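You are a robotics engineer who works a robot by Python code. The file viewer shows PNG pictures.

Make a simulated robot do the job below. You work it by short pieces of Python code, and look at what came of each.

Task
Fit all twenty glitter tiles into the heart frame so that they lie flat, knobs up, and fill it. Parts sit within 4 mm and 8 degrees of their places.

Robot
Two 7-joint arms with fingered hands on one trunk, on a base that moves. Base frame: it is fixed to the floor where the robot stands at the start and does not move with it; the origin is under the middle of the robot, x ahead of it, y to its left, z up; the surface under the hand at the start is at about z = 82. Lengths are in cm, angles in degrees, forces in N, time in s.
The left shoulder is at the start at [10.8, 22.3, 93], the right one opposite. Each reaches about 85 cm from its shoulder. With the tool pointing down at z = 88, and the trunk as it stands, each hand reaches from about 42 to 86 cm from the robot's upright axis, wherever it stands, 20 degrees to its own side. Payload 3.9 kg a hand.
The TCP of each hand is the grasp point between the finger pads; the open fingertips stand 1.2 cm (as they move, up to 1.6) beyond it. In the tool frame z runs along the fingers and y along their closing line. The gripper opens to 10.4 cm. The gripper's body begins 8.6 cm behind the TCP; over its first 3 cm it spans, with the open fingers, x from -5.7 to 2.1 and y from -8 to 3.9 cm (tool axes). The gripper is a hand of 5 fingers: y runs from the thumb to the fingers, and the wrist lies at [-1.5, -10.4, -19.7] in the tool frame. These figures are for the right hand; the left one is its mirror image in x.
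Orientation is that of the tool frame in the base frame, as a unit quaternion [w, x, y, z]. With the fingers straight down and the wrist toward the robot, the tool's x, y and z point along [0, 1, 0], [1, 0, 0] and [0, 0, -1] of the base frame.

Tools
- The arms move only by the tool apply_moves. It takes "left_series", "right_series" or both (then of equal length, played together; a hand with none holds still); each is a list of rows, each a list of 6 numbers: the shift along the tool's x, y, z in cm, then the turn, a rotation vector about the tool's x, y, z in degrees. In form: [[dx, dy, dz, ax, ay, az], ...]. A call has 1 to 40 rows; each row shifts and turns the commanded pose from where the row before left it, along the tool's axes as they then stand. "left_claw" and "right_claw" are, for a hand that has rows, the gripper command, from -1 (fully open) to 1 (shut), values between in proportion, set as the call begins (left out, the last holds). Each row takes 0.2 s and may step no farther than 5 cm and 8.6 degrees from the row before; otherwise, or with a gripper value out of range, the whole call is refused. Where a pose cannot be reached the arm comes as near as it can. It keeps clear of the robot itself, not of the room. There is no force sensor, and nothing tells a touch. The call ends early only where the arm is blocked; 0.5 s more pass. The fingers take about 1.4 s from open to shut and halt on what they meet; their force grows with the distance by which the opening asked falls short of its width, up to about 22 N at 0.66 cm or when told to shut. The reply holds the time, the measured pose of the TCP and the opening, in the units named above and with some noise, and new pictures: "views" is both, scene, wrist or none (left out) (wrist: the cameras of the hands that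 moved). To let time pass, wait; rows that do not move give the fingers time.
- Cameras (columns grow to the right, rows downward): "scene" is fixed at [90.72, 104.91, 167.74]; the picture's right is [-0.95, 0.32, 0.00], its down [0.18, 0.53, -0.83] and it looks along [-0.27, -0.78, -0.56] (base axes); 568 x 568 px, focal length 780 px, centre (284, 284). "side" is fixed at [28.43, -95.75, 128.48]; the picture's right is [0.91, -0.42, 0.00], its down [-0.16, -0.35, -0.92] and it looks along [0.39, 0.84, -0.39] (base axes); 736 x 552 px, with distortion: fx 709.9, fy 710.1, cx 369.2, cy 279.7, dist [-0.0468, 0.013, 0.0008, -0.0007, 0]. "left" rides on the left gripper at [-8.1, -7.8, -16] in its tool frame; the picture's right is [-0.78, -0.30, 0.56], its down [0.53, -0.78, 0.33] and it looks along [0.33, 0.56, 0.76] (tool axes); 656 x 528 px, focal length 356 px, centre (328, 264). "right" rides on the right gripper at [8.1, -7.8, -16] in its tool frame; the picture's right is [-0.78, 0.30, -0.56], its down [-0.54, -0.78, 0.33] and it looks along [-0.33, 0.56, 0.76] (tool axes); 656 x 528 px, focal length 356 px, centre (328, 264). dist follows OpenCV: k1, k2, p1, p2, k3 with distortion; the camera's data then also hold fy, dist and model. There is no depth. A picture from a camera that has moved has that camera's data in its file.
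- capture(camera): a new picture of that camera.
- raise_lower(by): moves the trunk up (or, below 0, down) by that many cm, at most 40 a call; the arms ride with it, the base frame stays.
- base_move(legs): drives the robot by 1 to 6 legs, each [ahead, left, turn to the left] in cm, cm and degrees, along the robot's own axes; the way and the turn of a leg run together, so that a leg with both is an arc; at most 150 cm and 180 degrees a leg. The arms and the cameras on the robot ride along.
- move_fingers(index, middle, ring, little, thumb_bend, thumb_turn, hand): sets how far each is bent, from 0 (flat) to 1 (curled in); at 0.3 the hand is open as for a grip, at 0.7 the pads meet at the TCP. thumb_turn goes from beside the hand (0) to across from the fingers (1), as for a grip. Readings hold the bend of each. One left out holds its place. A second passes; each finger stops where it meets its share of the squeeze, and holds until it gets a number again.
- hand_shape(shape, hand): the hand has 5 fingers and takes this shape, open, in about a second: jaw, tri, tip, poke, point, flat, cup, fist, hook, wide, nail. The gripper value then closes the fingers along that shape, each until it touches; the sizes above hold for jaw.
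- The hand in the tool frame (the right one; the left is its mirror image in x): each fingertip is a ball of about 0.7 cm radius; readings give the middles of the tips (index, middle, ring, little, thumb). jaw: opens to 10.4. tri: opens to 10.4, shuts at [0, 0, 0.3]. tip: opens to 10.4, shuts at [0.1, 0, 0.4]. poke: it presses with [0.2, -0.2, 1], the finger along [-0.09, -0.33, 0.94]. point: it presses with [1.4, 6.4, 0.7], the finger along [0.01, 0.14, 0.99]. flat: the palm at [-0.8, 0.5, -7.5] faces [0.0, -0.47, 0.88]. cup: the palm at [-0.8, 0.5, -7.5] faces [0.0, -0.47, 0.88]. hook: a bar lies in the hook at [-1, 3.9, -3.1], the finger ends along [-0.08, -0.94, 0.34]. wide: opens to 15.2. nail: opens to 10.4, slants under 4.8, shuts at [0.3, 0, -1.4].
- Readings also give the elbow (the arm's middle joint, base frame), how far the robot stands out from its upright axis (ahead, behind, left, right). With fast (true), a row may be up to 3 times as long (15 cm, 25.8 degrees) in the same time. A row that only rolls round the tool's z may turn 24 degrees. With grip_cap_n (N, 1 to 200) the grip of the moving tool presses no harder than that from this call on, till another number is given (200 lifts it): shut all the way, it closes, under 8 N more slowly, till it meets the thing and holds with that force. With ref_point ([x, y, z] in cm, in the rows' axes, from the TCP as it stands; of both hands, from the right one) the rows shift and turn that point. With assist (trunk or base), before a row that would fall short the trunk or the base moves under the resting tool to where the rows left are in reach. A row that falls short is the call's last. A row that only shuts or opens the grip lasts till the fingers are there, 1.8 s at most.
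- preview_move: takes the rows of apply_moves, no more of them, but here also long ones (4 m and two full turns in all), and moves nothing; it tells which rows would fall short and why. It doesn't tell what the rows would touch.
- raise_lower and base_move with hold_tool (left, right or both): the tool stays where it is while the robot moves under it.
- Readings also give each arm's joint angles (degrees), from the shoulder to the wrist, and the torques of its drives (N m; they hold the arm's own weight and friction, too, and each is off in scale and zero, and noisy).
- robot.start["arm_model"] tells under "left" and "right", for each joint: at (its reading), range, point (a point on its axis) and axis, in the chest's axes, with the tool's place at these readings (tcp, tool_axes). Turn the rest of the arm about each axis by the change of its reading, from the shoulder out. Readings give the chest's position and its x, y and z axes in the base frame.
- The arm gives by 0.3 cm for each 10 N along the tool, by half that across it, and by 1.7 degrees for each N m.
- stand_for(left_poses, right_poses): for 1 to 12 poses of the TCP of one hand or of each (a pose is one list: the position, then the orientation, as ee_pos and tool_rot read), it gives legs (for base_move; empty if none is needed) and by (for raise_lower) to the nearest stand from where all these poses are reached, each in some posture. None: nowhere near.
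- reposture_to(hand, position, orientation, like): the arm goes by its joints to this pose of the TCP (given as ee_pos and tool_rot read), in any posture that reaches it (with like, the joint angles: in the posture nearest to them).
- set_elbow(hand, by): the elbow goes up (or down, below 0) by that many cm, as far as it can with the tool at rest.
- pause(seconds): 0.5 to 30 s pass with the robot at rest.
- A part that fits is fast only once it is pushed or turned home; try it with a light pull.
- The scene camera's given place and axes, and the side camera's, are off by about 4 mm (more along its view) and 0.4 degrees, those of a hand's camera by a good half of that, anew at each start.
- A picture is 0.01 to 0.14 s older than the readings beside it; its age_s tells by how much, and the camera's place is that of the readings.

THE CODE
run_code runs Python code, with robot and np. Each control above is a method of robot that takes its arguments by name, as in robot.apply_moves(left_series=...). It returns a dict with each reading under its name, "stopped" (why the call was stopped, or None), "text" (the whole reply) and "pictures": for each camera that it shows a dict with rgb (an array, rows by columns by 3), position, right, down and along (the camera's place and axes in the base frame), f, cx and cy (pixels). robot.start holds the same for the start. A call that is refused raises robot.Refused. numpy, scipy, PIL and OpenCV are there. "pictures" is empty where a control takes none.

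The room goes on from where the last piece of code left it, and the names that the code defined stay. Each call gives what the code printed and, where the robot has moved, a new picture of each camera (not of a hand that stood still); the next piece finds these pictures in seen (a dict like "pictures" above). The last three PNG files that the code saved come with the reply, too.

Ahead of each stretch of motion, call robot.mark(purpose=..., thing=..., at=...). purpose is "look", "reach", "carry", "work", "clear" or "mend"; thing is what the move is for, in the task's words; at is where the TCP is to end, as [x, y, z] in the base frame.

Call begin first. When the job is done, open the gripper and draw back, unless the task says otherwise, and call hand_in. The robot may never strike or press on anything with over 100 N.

Request:
begin()

```text
The code runs in /workdir/runs/start0.
t: 0.0
left_ee_pos: [59.67, 19.82, 104.8]
left_tool_rot: [0.0, 0.708, 0.707, 0.0]
left_grip_width: 10.38
left_shape: jaw
left_bend: [0.3, 0.3, 0.3, 0.3, 0.3, 0.97]
left_fingertips: [[-0.6, 5.79, 0.29], [1.14, 5.85, 0.44], [2.86, 6.06, 0.08], [4.33, 5.7, -1.89], [-0.01, -5.9, 0.25]]
left_joint angles: [124.8, 30.6, -48.3, 83.5, 65.1, -115.4, 40.0]
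left_joint torques: [14.65, -0.1, 6.04, 0.57, -0.55, 0.61, 0.07]
left_elbow: [38.45, 37.9, 101.4]
right_ee_pos: [47.16, -17.47, 111.89]
right_tool_rot: [-0.001, 0.707, 0.707, 0.001]
right_grip_width: 10.37
right_shape: jaw
right_bend: [0.3, 0.3, 0.3, 0.3, 0.3, 0.97]
right_fingertips: [[0.65, 5.84, 0.3], [-1.12, 5.95, 0.35], [-2.75, 5.92, -0.03], [-4.32, 5.63, -1.93], [0.0, -5.98, 0.24]]
right_joint angles: [150.6, 37.2, -66.4, 92.3, 94.1, -115.4, 56.7]
right_joint torques: [8.02, -3.79, 3.29, -2.06, -0.33, 0.37, 0.05]
right_elbow: [30.89, -40.66, 110.99]
trunk travel left (down, up): [-7.5, 31.6]
robot x, y, heading: [-0.09, -0.02, -0.2]
stands out: [67.4, 45.1, 45.8, 48.4]
chest position: [7.24, -0.04, 94.3]
chest axes: [[0.9373, 0.0, -0.3485], [0.0, 1.0, 0.0], [0.3485, 0.0, 0.9373]]
at 0 s; pictures: scene, right, left, side
```

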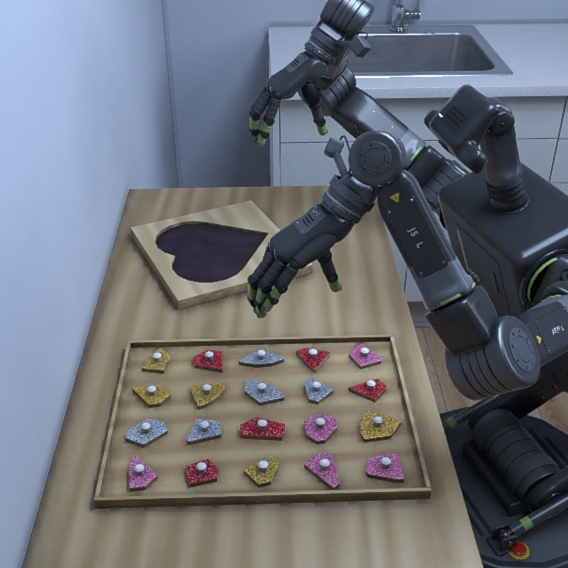

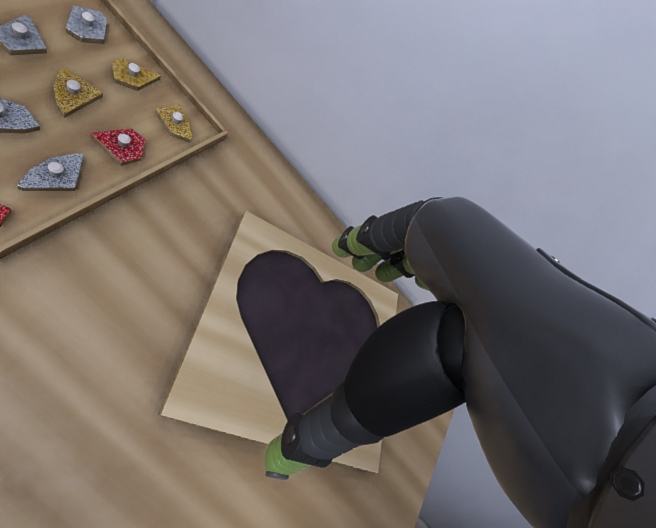

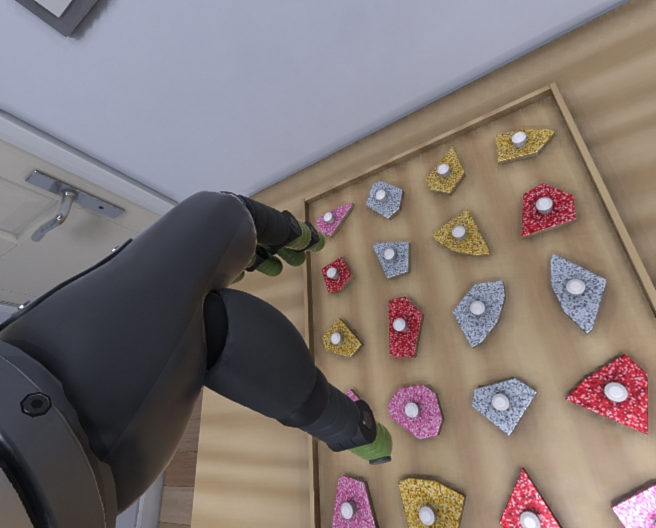

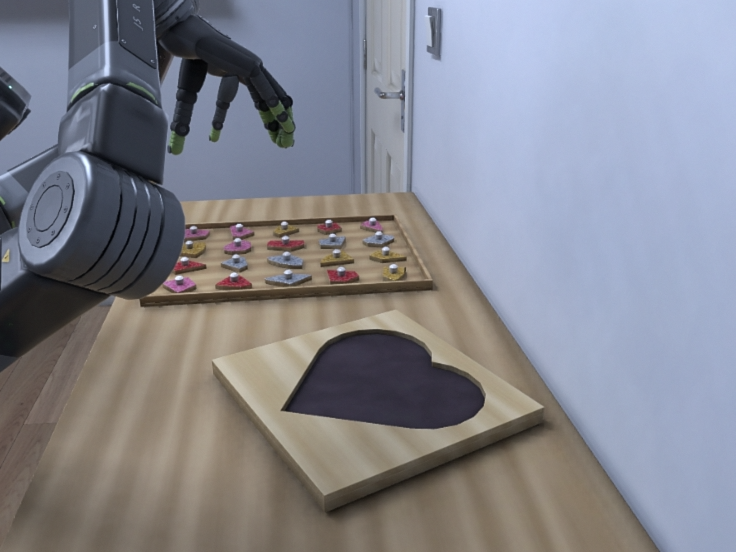

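```python
import numpy as np, cv2, os, json
from PIL import Image
print(robot.start.keys())
for k,v in robot.start['pictures'].items():
    print(k,{a:(b if a!='rgb' else b.shape) for a,b in v.items()})
print(robot.start['arm_model'])
print([m for m in dir(robot) if not m.startswith('_')])
print(os.listdir('.'))
P0=robot.start['pictures']
def up(img,box,s):
    x0,y0,x1,y1=box
    return cv2.resize(img[y0:y1,x0:x1],None,fx=s,fy=s,interpolation=cv2.INTER_CUBIC)
Image.fromarray(up(P0['scene']['rgb'],(85,325,445,515),4)).save('a.png')
Image.fromarray(up(P0['left']['rgb'],(290,70,656,528),3)).save('b.png')
```

```text
dict_keys(['stopped', 'text', 't', 'left_ee_pos', 'left_tool_rot', 'left_grip_width', 'left_shape', 'left_bend', 'left_fingertips', 'left_joint angles', 'left_joint torques', 'left_elbow', 'right_ee_pos', 'right_tool_rot', 'right_grip_width', 'right_shape', 'right_bend', 'right_fingertips', 'right_joint angles', 'right_joint torques', 'right_elbow', 'trunk travel left (down, up)', 'robot x, y, heading', 'stands out', 'chest position', 'chest axes', 'pictures', 'arm_model'])
scene {'position': array([ 90.72, 104.91, 167.74]), 'right': array([-0.9462,  0.3235,  0.    ]), 'down': array([ 0.1811,  0.5298, -0.8285]), 'along': array([-0.2681, -0.784 , -0.5599]), 'f': 780.3, 'cx': 284.0, 'cy': 284.0, 'age_s': 0.029, 'rgb': (568, 568, 3)}
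right {'position': array([ 39.41,  -9.51, 127.74]), 'right': array([ 0.2962, -0.7772,  0.5551]), 'down': array([-0.7769, -0.5342, -0.3333]), 'along': array([ 0.5555, -0.3326, -0.7622]), 'f': 355.8, 'cx': 328.0, 'cy': 264.0, 'age_s': 0.035, 'rgb': (528, 656, 3)}
left {'position': array([ 52.03,  11.71, 120.87]), 'right': array([-0.2968, -0.7769, -0.5552]), 'down': array([-0.7781,  0.5339, -0.3309]), 'along': array([ 0.5536,  0.3338, -0.763 ]), 'f': 355.8, 'cx': 328.0, 'cy': 264.0, 'age_s': 0.033, 'rgb': (528, 656, 3)}
side {'position': array([ 28.43, -95.75, 128.48]), 'right': array([ 0.9074, -0.4203,  0.    ]), 'down': array([-0.164 , -0.3539, -0.9208]), 'along': array([ 0.387 ,  0.8355, -0.3901]), 'f': 709.9, 'cx': 369.2, 'cy': 279.7, 'fy': 710.1, 'dist': array([-0.0468,  0.013 ,  0.0008, -0.0007,  0.    ]), 'model': 'radial', 'age_s': 0.049, 'rgb': (552, 736, 3)}
{'left': {'at': [124.8, 30.6, -48.25, 83.52, 65.06, -115.44, 40.04], 'range': [[-66.0, 170.0], [-23.0, 147.0], [-147.0, 147.0], [2.0, 144.0], [-164.0, 164.0], [-115.0, 115.0], [-172.0, 172.0]], 'point': [[3.68, 15.36, -0.02], [3.68, 22.31, -0.02], [10.61, 27.31, 4.83], [26.64, 37.7, 17.68], [28.14, 33.24, 26.36], [28.34, 21.3, 43.11], [32.98, 21.3, 40.15]], 'axis': [[0.0, -1.0, 0.0], [-0.5734, 0.0, 0.8193], [-0.7052, -0.5091, -0.4935], [0.7055, -0.5731, -0.4169], [-0.0095, 0.5806, -0.8142], [-0.3451, -0.7661, -0.5423], [-0.8435, -0.0003, 0.5372]], 'slides': [False, False, False, False, False, False, False], 'tcp': [45.03, 19.81, 28.29], 'tool_axes': [[-0.0006, 1.0, -0.0004], [0.9366, 0.0007, 0.3503], [0.3503, -0.0001, -0.9366]]}, 'right': {'at': [150.62, 37.25, -66.43, 92.26, 94.06, -115.36, 56.65], 'range': [[-66.0, 170.0], [-23.0, 147.0], [-147.0, 147.0], [2.0, 144.0], [-164.0, 164.0], [-115.0, 115.0], [-172.0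, 172.0]], 'point': [[3.68, -15.35, -0.02], [3.68, -22.3, -0.02], [7.49, -28.25, 6.82], [16.24, -40.67, 24.11], [16.1, -34.53, 31.86], [14.17, -19.05, 45.25], [18.81, -19.04, 42.29]], 'axis': [[0.0, -1.0, 0.0], [0.873, 0.0, -0.4877], [0.3882, -0.6052, 0.695], [-0.9182, -0.3183, 0.2357], [-0.0938, 0.753, 0.6514], [0.4489, -0.552, 0.7027], [0.8432, 0.0013, -0.5376]], 'slides': [False, False, False, False, False, False, False], 'tcp': [30.85, -17.51, 30.43], 'tool_axes': [[0.0003, 1.0, 0.003], [0.9368, -0.0013, 0.3499], [0.3499, 0.0027, -0.9368]]}}
['Refused', 'start']
['now.json', '.link', '.new', '.mark', '.shown', 'printed.txt', 'pics']
at 0 s; pictures: a.png, b.png
```

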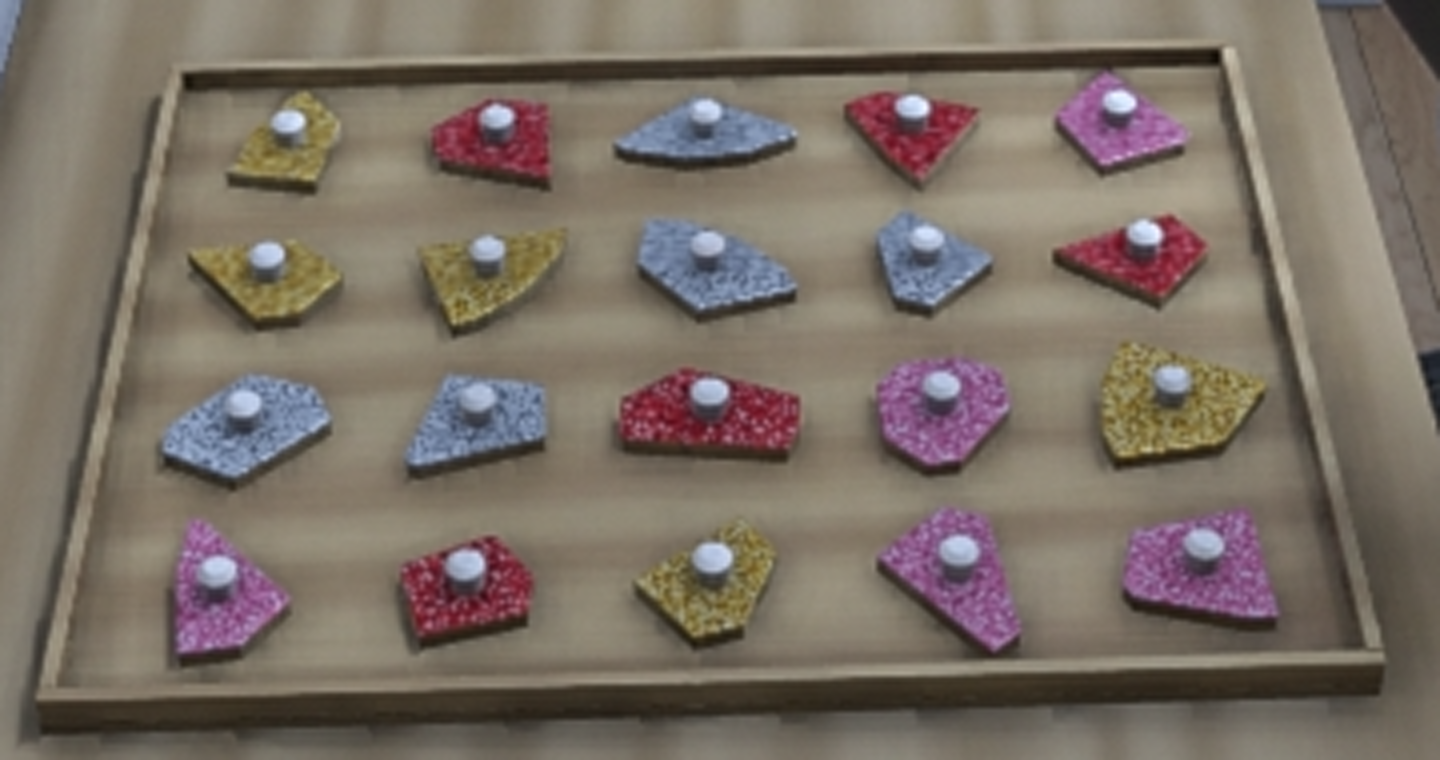

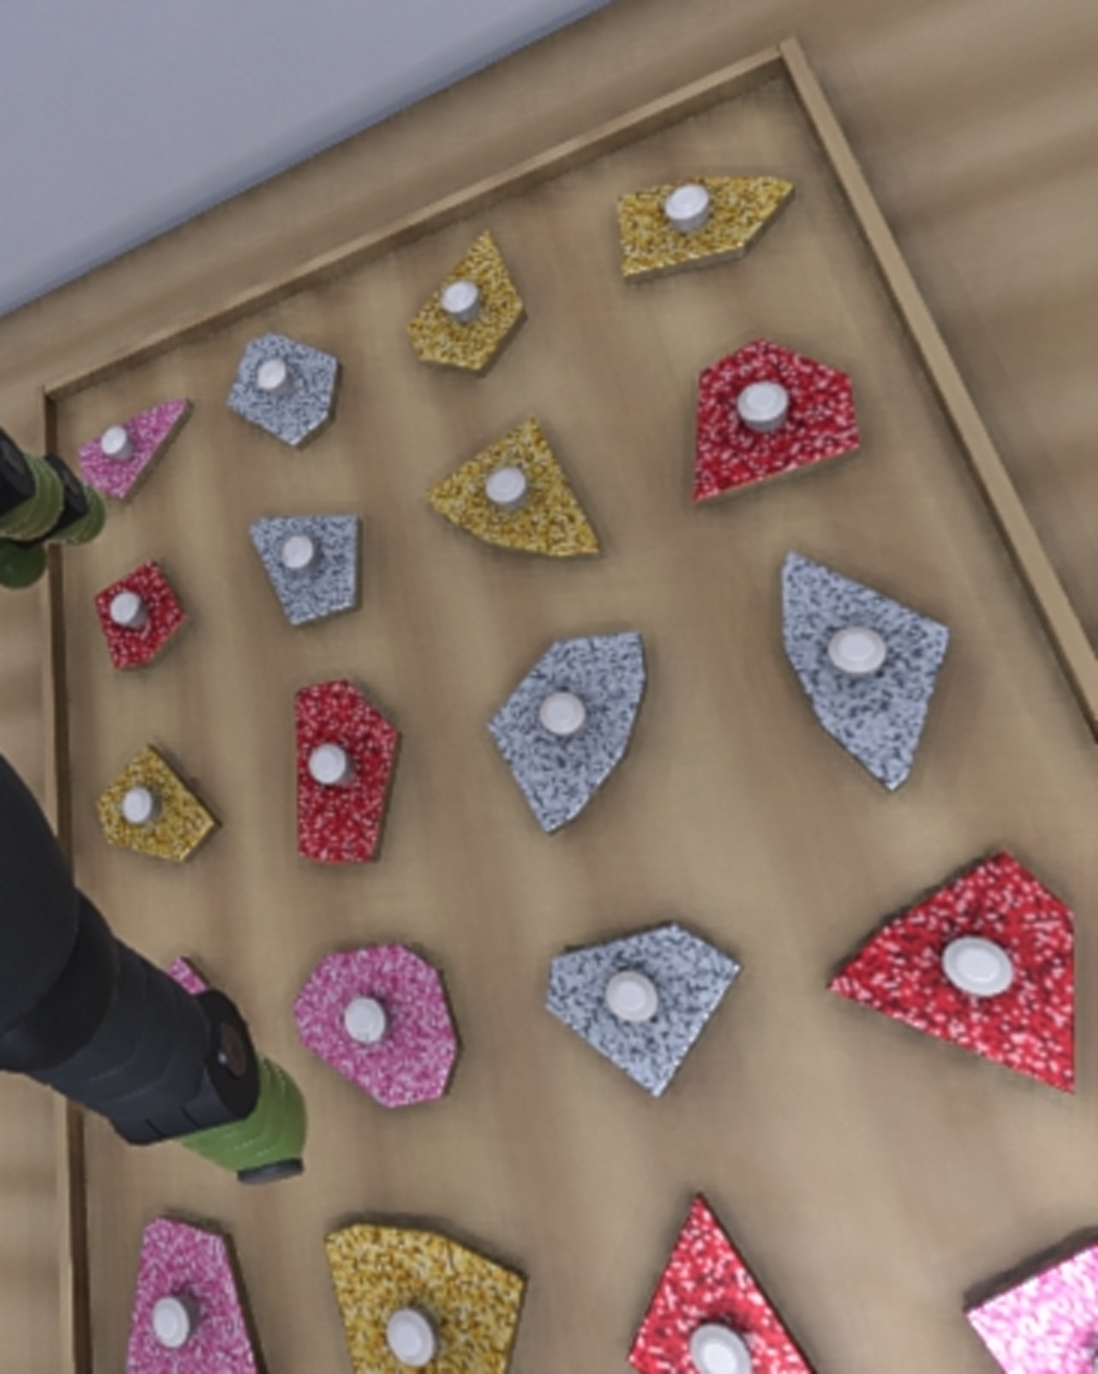

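```python
import time, pickle
def grab(cam,n=6):
    ims=[];metas=[]
    for i in range(n):
        r=robot.capture(camera=cam)
        p=r['pictures'][cam]; ims.append(p['rgb'].astype(np.float32)); metas.append(p)
    q=dict(metas[-1]); q['rgb']=np.clip(np.mean(ims,0),0,255).astype(np.uint8); q['f32']=np.mean(ims,0)
    for k in ['position','right','down','along']:
        q[k]=np.mean([m[k] for m in metas],0)
    q['sd']=np.std([m['position'] for m in metas],0)
    q['noise']=np.std(ims,0).mean()
    q['r']={k:v for k,v in r.items() if k!='pictures'}
    return q
A0={c:grab(c,6) for c in ['scene','side','left','right']}
for c,q in A0.items(): print(c,q['position'],q['sd'],q['noise'],q['r'].get('t'))
print(A0['left']['r'])
def Rm(c):
    R=np.array([c['right'],c['down'],c['along']],float)
    u,s,vt=np.linalg.svd(R); return u@vt
def proj(c,X):
    X=np.asarray(X,float); Y=(X-c['position'])@Rm(c).T
    x=Y[...,0]/Y[...,2]; y=Y[...,1]/Y[...,2]
    if 'dist' in c:
        k1,k2,p1,p2,k3=c['dist']; r2=x*x+y*y; g=1+k1*r2+k2*r2**2+k3*r2**3
        x,y=x*g+2*p1*x*y+p2*(r2+2*x*x), y*g+p1*(r2+2*y*y)+2*p2*x*y
    return np.stack([c['f']*x+c['cx'],c.get('fy',c['f'])*y+c['cy']],-1)
def ray(c,uv):
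    uv=np.asarray(uv,float); x=(uv[...,0]-c['cx'])/c['f']; y=(uv[...,1]-c['cy'])/c.get('fy',c['f'])
    if 'dist' in c:
        k1,k2,p1,p2,k3=c['dist']; xd,yd=x.copy(),y.copy()
        for i in range(10):
            r2=x*x+y*y; g=1+k1*r2+k2*r2**2+k3*r2**3
            x,y=(xd-2*p1*x*y-p2*(r2+2*x*x))/g,(yd-p1*(r2+2*y*y)-2*p2*x*y)/g
    d=np.stack([x,y,np.ones_like(x)],-1)@Rm(c)
    return d/np.linalg.norm(d,axis=-1,keepdims=True)
def onz(c,uv,z):
    d=ray(c,uv); t=(z-c['position'][2])/d[...,2]
    return c['position']+d*t[...,None]
def tri(obs):
    A=np.zeros((3,3));b=np.zeros(3)
    for c,uv in obs:
        d=ray(c,uv);M=np.eye(3)-np.outer(d,d);A+=M;b+=M@c['position']
    X=np.linalg.solve(A,b)
    return X,[np.round(proj(c,X)-uv,1) for c,uv in obs]
def ortho(c,z,x0,x1,y0,y1,s,key='rgb'):
    # picture: right = -y, up = +x
    xs=x1-(np.arange(int((x1-x0)*s))+.5)/s; ys=y1-(np.arange(int((y1-y0)*s))+.5)/s
    X,Y=np.meshgrid(xs,ys,indexing='ij')
    W=np.stack([X,Y,np.full_like(X,z)],-1)
    uv=proj(c,W).astype(np.float32)
    uv[((W-c['position'])@c['along'])<1]=-100
    return cv2.remap(c[key],uv[...,0],uv[...,1],cv2.INTER_CUBIC)
print(tri([(A0['scene'],(85+288/4,325+123/4)),(A0['left'],(290+686/3,70+203/3)),(A0['right'],(177,116)),(A0['side'],(394,266))]))
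print(tri([(A0['scene'],(85+705/4,325+112/4)),(A0['left'],(290+857/3,70+650/3)),(A0['right'],(56,168)),(A0['side'],(288,272))]))
print(tri([(A0['scene'],(85+215/4,325+573/4)),(A0['left'],(290+114/3,70+440/3)),(A0['side'],(372,220))]))
print(tri([(A0['scene'],(131,227)),(A0['right'],(398,293)),(A0['side'],(544,407))]))
print(tri([(A0['scene'],(177,301)),(A0['right'],(246,211)),(A0['side'],(395,310))]))
print(tri([(A0['scene'],(251,201)),(A0['right'],(378,472)),(A0['side'],(325,497))]))
Image.fromarray(np.hstack([ortho(A0['scene'],83,35,90,0,50,16),ortho(A0['left'],83,35,90,0,50,16)])).save('a.png')
Image.fromarray(np.hstack([ortho(A0[c],83.5,40,85,-45,0,14) for c in ['scene','side','right']])).save('b.png')
```

```text
scene [ 90.72 104.91 167.74] [1.42108547e-14 1.42108547e-14 0.00000000e+00] 0.6627071 None
side [ 28.43 -95.75 128.48] [3.55271368e-15 0.00000000e+00 0.00000000e+00] 0.74035794 None
left [ 52.03  11.71 120.87] [7.10542736e-15 0.00000000e+00 0.00000000e+00] 6.1566896 None
right [ 39.41  -9.51 127.74] [0. 0. 0.] 8.21092 None
{'stopped': None, 'text': 'taken', 'taken': ''}
(array([77.84293916,  1.48396374, 84.45445078]), [array([ 0.4, -1.1]), array([-2. ,  2.2]), array([ 2.3, -1.6]), array([-0.8,  1.7])])
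(array([61.11095576,  6.50834331, 84.46326957]), [array([ 0.1, -0.9]), array([-0.8,  2.6]), array([ 2.8, -2.5]), array([-0.8,  1.4])])
(array([85.27009686, 25.31206957, 84.43438663]), [array([-0.2, -1.6]), array([-1.4,  1.4]), array([0.7, 1. ])])
(array([ 74.54607727, -43.03191511,  84.45253411]), [array([ 0.8, -0.5]), array([-0.5, -0.9]), array([1.1, 0.8])])
(array([ 70.96249233, -13.21141239,  84.19311691]), [array([ 1.7, -0.5]), array([ 0.2, -2. ]), array([1.2, 1.4])])
(array([ 46.69826691, -46.54285203,  84.31606347]), [array([ 0.7, -1.1]), array([-0.8, -2.3]), array([-0.2,  1.8])])
at 0 s; pictures: a.png, b.png
```

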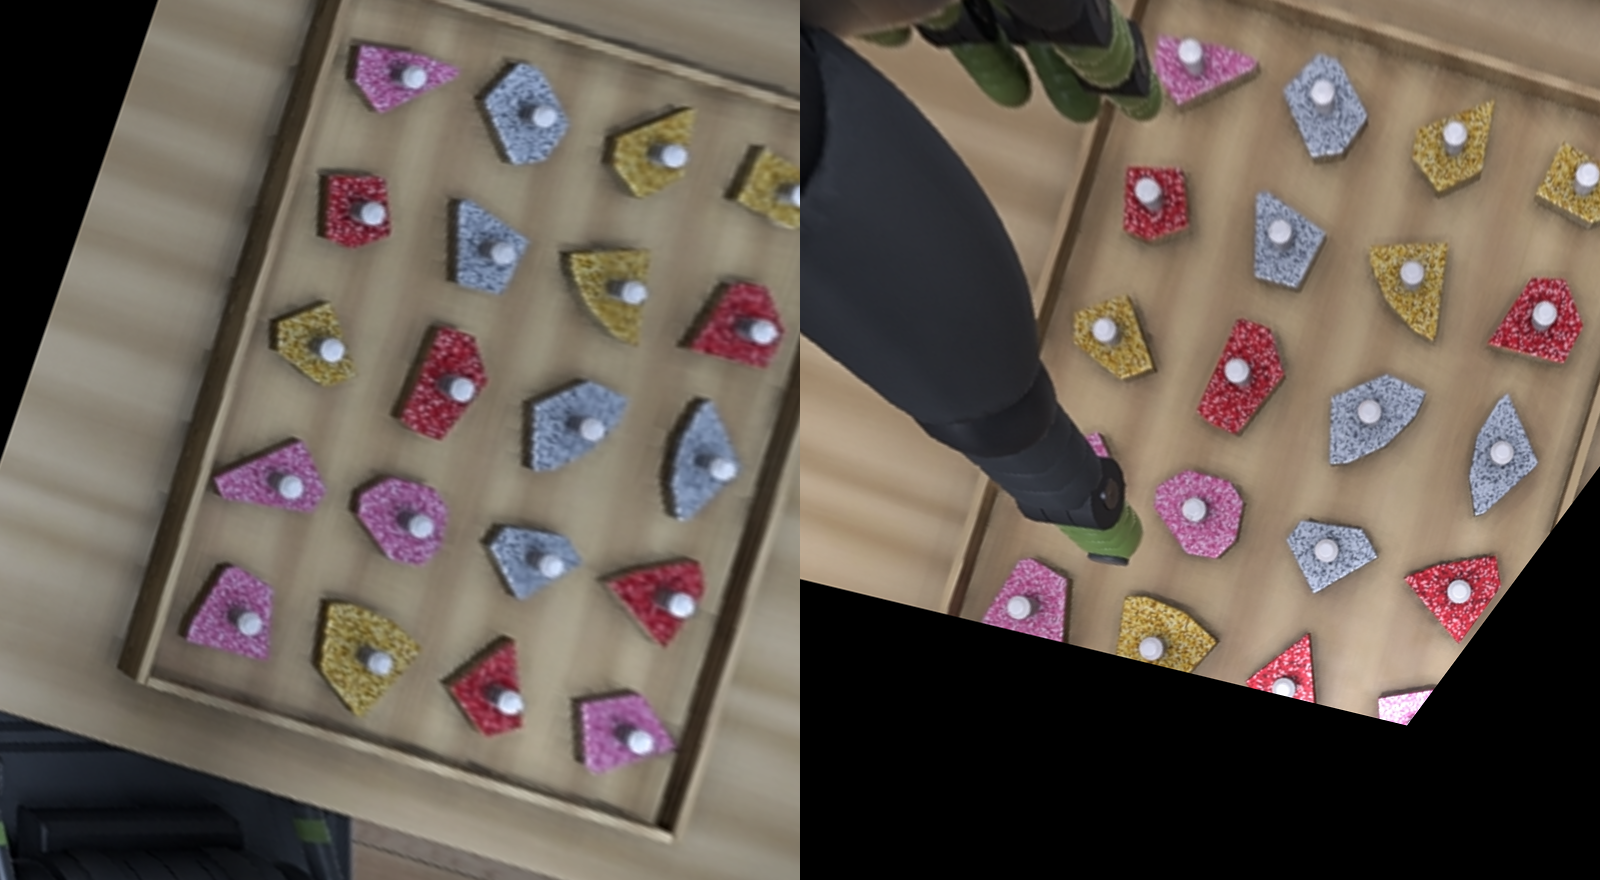

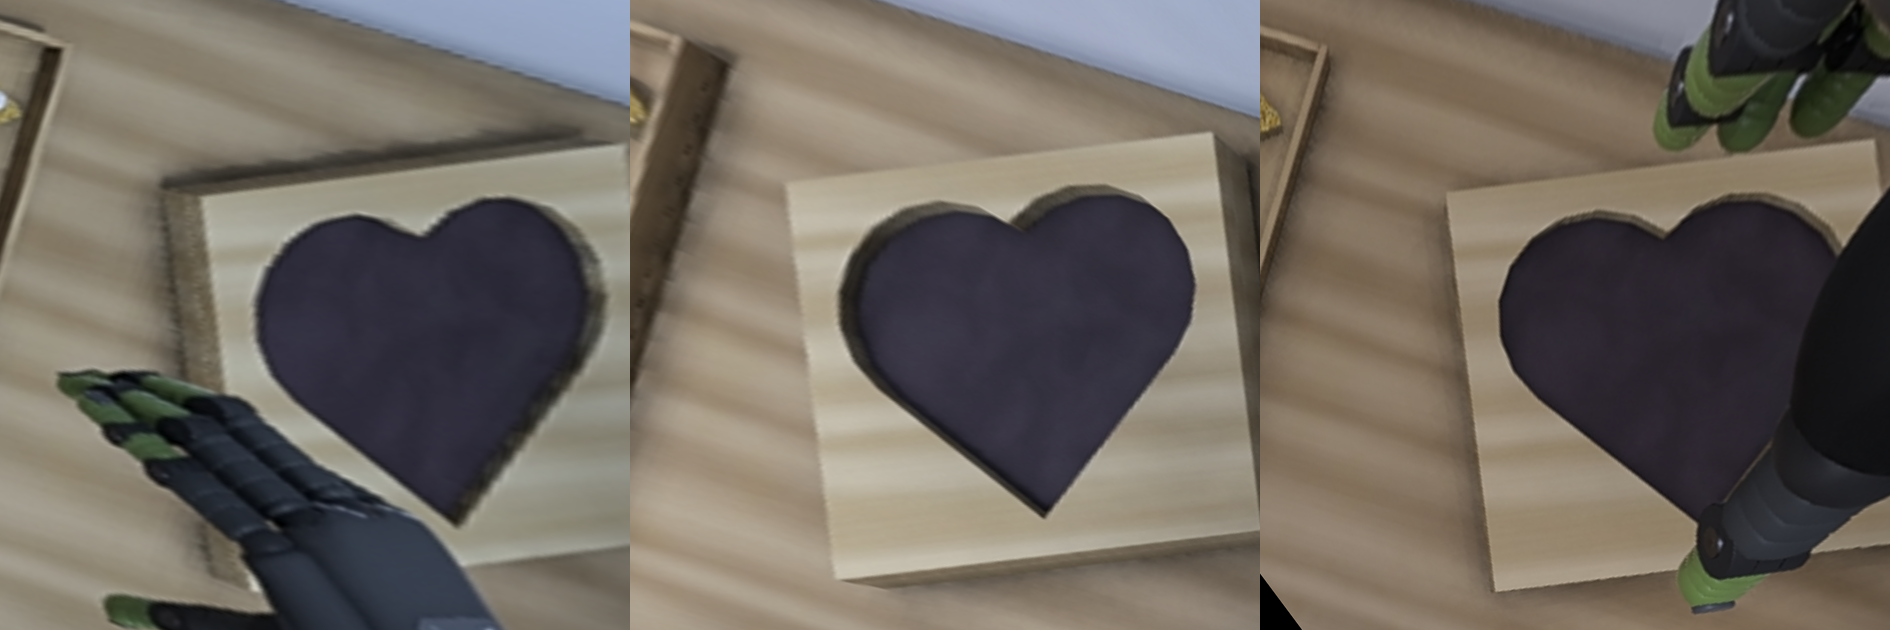

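```python
def save(n,im): Image.fromarray(np.clip(im,0,255).astype(np.uint8)).save(n)
save('a.png',up(A0['side']['f32'],(135,205,445,310),6))
save('b.png',np.hstack([up(A0['right']['f32'],(0,0,240,230),4),up(A0['left']['f32'],(470,110,656,340),4)]))
save('c.png',up(A0['side']['f32'],(200,300,560,525),5))
for cam in ['left','right']:
    for i in range(3):
        r=robot.capture(camera=cam); print(cam,r['pictures'][cam]['rgb'].mean((0,1)),r['pictures'][cam]['age_s'])
```

```text
left [125.12695746 115.00497737 112.62062315] 0.033
left [118.79841383 109.09510983 106.83461809] 0.033
left [132.76473866 122.13890717 119.58351233] 0.033
right [114.65986177 108.40226002 106.78017311] 0.035
right [107.79943297 101.87083102 100.32859848] 0.035
right [115.85993799 109.5379423  107.89927187] 0.035
at 0 s; pictures: a.png, b.png, c.png
```

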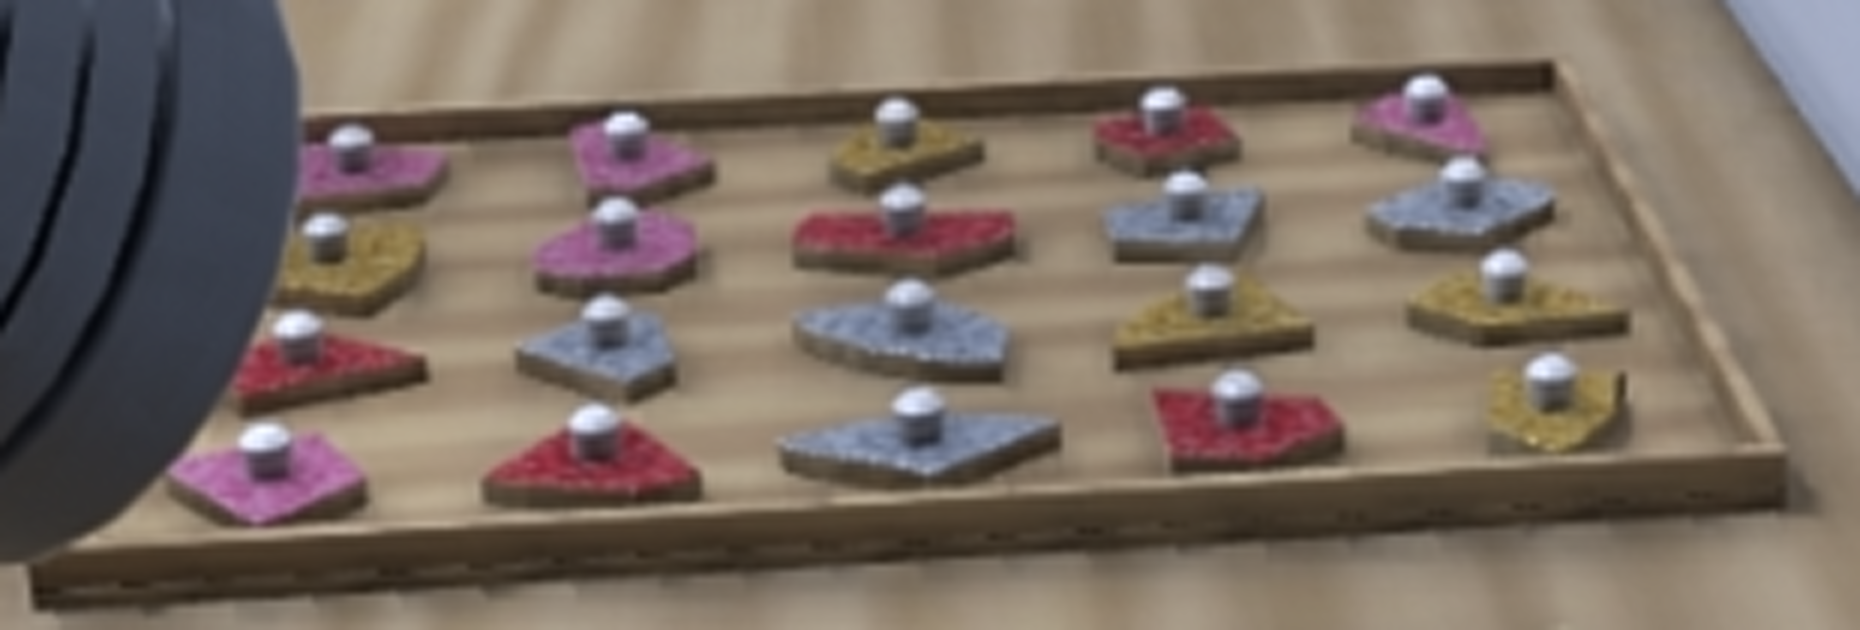

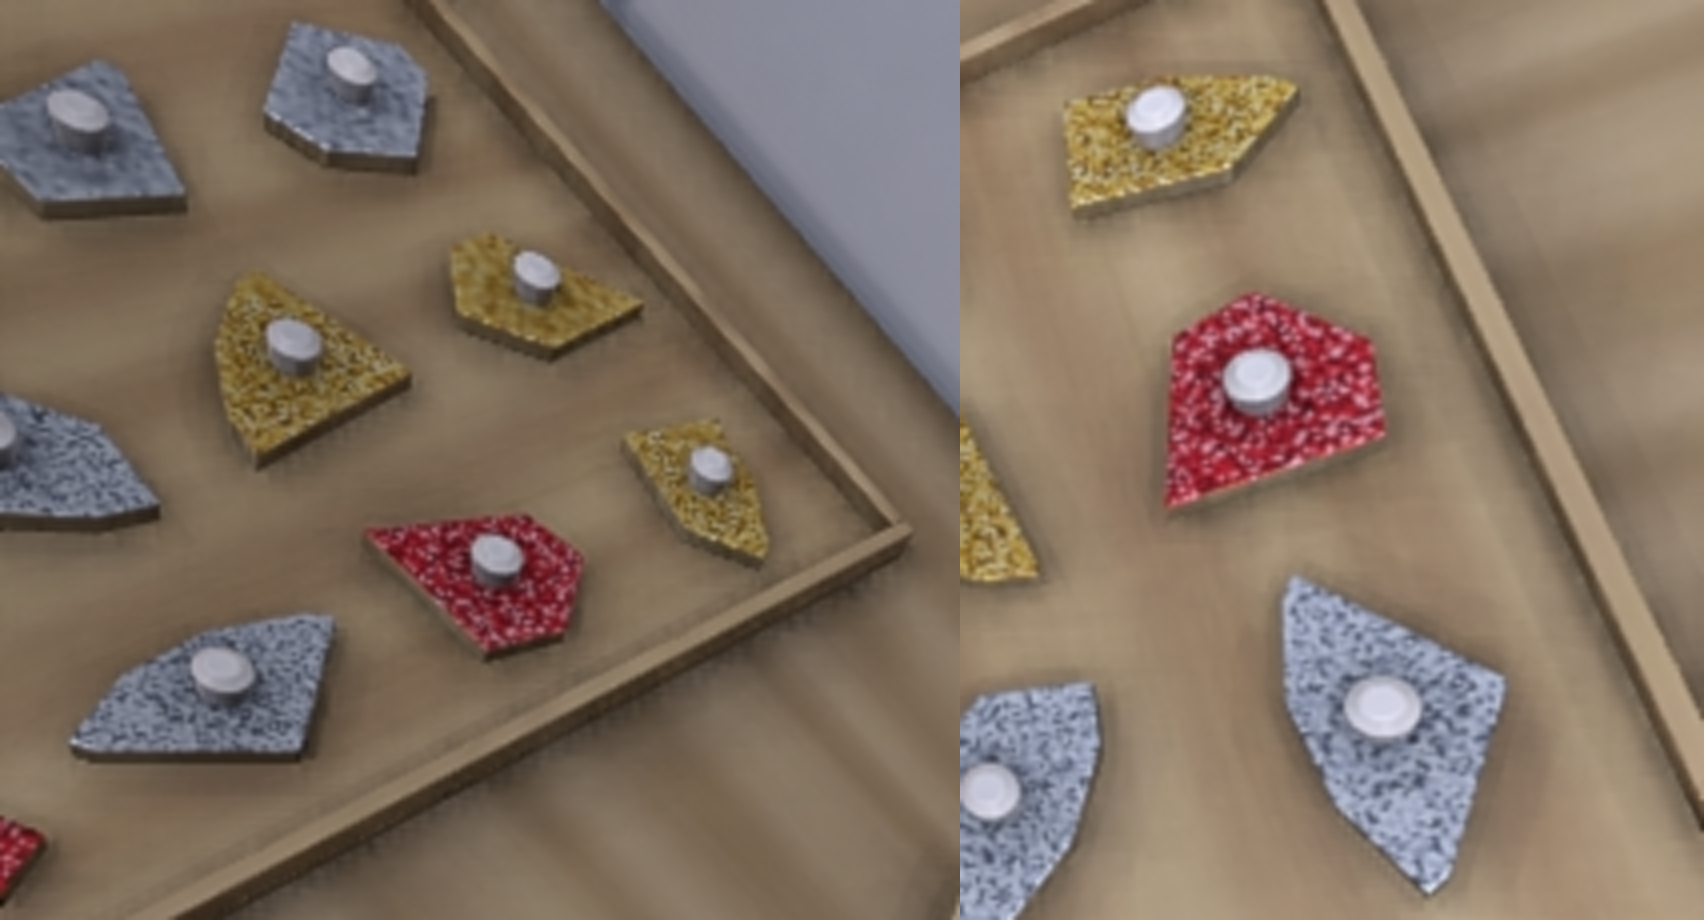

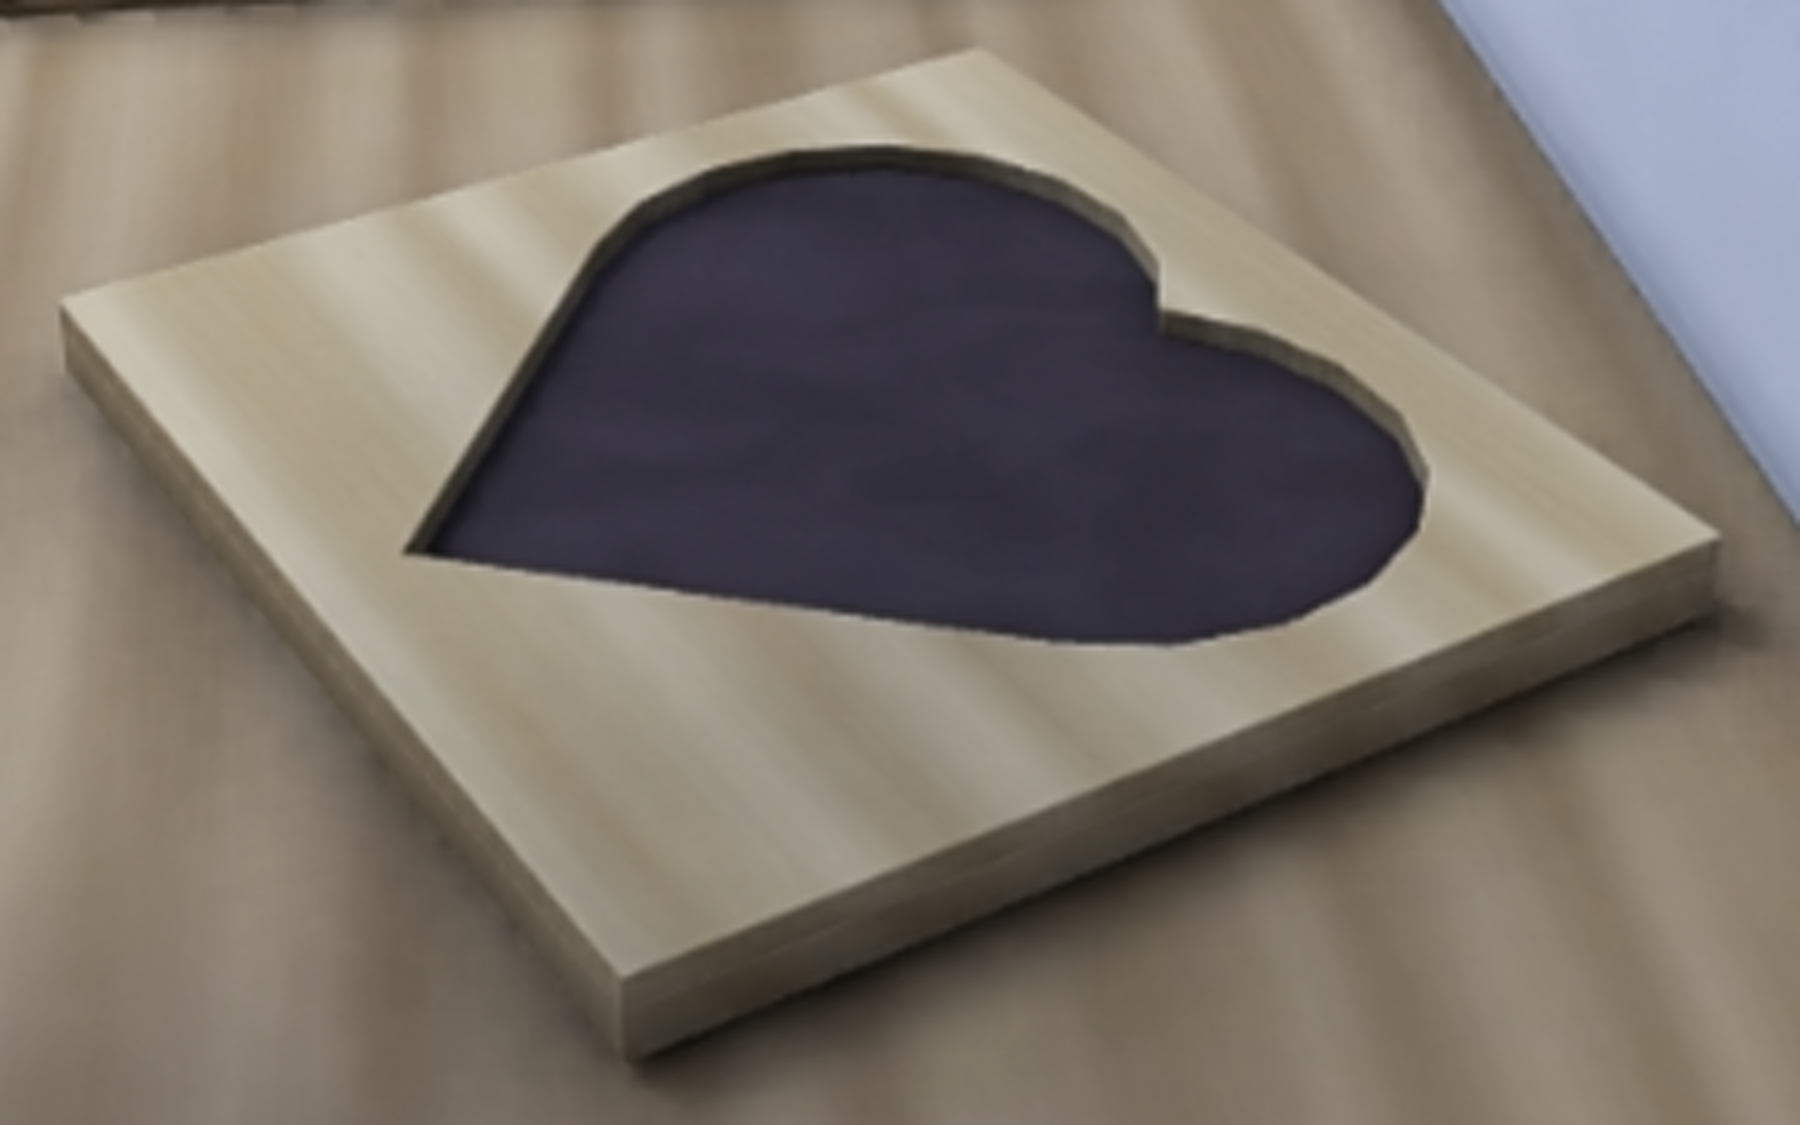

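```python
A0={c:grab(c,12) for c in ['scene','side','left','right']}
ks=np.array([(288,123),(497,118),(705,112),(912,107),(1118,102),(266,256),(487,250),(707,245),(926,240),(1144,234),(243,405),(477,399),(708,393),(940,386),(1171,380),(216,573),(465,566),(712,559),(958,551),(1203,545)])
ks=(ks+.5)/4-.5+[85,325]
K0=onz(A0['scene'],ks,84.4)
print(K0.round(1))
def knob_find(c,K,z=None,R=0.72,rng=0.8,s=20,dbg=False):
    z=K[2] if z is None else z
    h=2.5
    uv=proj(c,[K[0],K[1],z]); H,W=c['rgb'].shape[:2]
    if not(6<uv[0]<W-6 and 6<uv[1]<H-6): return None
    im=ortho(c,z,K[0]-h,K[0]+h,K[1]-h,K[1]+h,s,'f32')
    g=im.min(2)
    n=int(1.3*s); yy,xx=np.mgrid[-n:n+1,-n:n+1]/s; rr=np.hypot(xx,yy)
    k1=(rr<R).astype(np.float32); k2=((rr>R)&(rr<R+.3)).astype(np.float32)
    sc=cv2.filter2D(g,-1,k1/k1.sum()-k2/k2.sum())
    N=g.shape[0]; yy,xx=np.mgrid[:N,:N]; m=np.hypot(yy-(N-1)/2,xx-(N-1)/2)<rng*s
    sc2=np.where(m,sc,-1e9); i,j=np.unravel_index(sc2.argmax(),sc.shape)
    di=(sc[i-1,j]-sc[i+1,j])/(2*(sc[i-1,j]+sc[i+1,j]-2*sc[i,j])); dj=(sc[i,j-1]-sc[i,j+1])/(2*(sc[i,j-1]+sc[i,j+1]-2*sc[i,j]))
    X=np.array([K[0]+h-(i+di+.5)/s,K[1]+h-(j+dj+.5)/s,z])
    vis=im.copy(); cv2.circle(vis,(int((j+dj)*16),int((i+di)*16)),int(R*s*16),(0,255,0),1,cv2.LINE_AA,4)
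    return proj(c,X),sc[i,j],X,vis
rows=[];KO={}
for cn,c in A0.items():
    row=[]
    for i in range(20):
        r=knob_find(c,K0[i],rng=1.2)
        if r is None: row.append(np.zeros((100,100,3))); continue
        row.append(r[3]); KO[cn,i]=r[:3]
    rows.append(np.hstack(row[:10]));rows.append(np.hstack(row[10:]))
    print(cn,[(i,int(KO[cn,i][1])) for i in range(20) if (cn,i) in KO])
save('a.png',cv2.resize(np.vstack(rows).astype(np.float32),None,fx=1.6,fy=1.6))
```

```text
[[78.   1.6 84.4]
 [69.6  4.1 84.4]
 [61.2  6.5 84.4]
 [52.8  9.  84.4]
 [44.4 11.6 84.4]
 [80.5  9.5 84.4]
 [72.  12.  84.4]
 [63.7 14.6 84.4]
 [55.3 17.1 84.4]
 [46.9 19.6 84.4]
 [82.9 17.5 84.4]
 [74.5 20.1 84.4]
 [66.1 22.6 84.4]
 [57.7 25.  84.4]
 [49.3 27.6 84.4]
 [85.3 25.5 84.4]
 [76.9 28.  84.4]
 [68.5 30.6 84.4]
 [60.1 33.  84.4]
 [51.7 35.6 84.4]]
scene [(0, 80), (1, 95), (2, 59), (3, 97), (4, 90), (5, 75), (6, 68), (7, 58), (8, 57), (9, 96), (10, 62), (11, 53), (12, 94), (13, 74), (14, 69), (15, 74), (16, 95), (17, 84), (18, 76), (19, 71)]
side [(0, 63), (1, 54), (2, 55), (3, 57), (4, 60), (5, 61), (6, 57), (7, 51), (8, 60), (9, 64), (10, 54), (11, 60), (12, 58), (13, 62), (14, 64), (15, 79), (16, 80), (17, 76), (18, 77), (19, 76)]
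left [(0, 109), (1, 124), (2, 76), (3, 142), (5, 102), (6, 91), (7, 71), (8, 72), (10, 75), (11, 72), (12, 122), (13, 92), (14, 114), (15, 83), (16, 109), (17, 102), (18, 1), (19, 93)]
right [(0, 89), (1, 109), (2, 68), (5, 89), (6, 83), (10, 62), (11, 58)]
at 0 s; pictures: a.png
```

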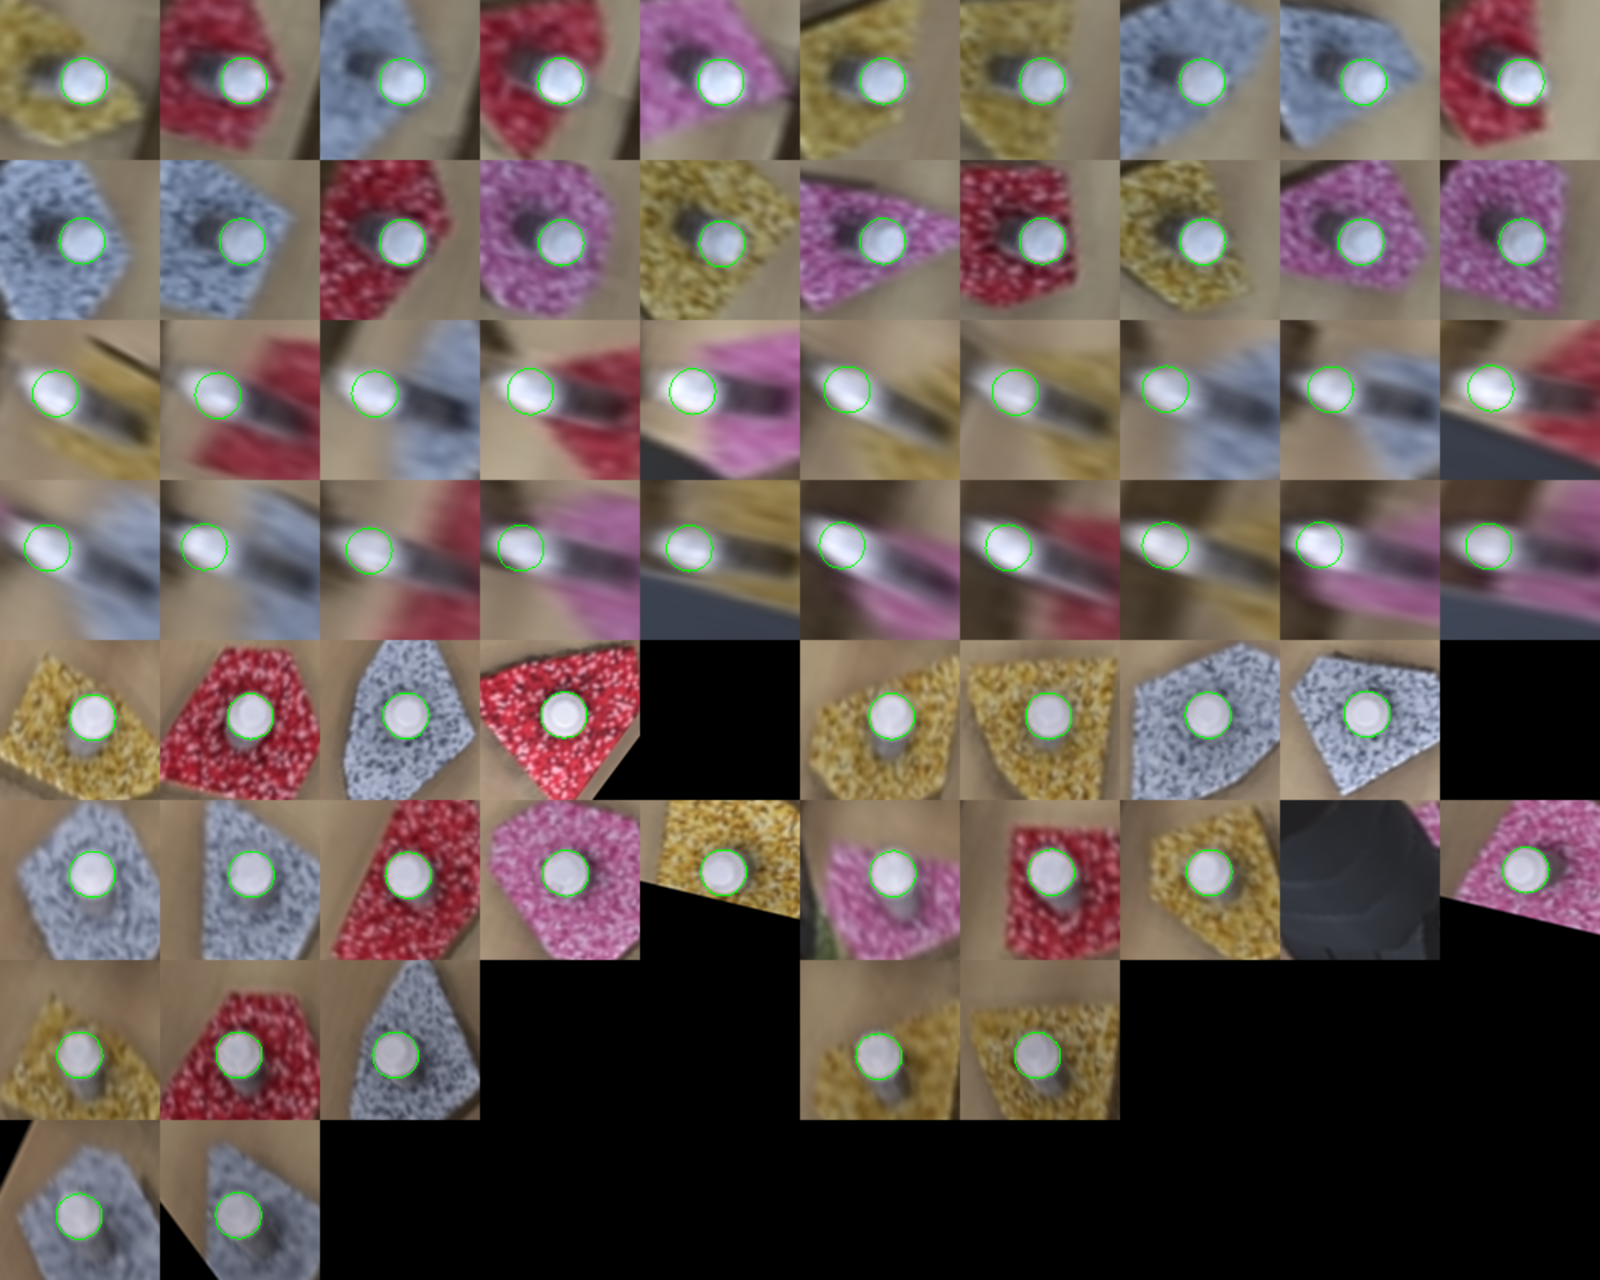

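```python
save('a.png',up(A0['scene']['f32'],(120,190,330,320),8))
save('b.png',up(A0['right']['f32'],(150,195,420,485),5))
```

```text
at 0 s; pictures: a.png, b.png
```

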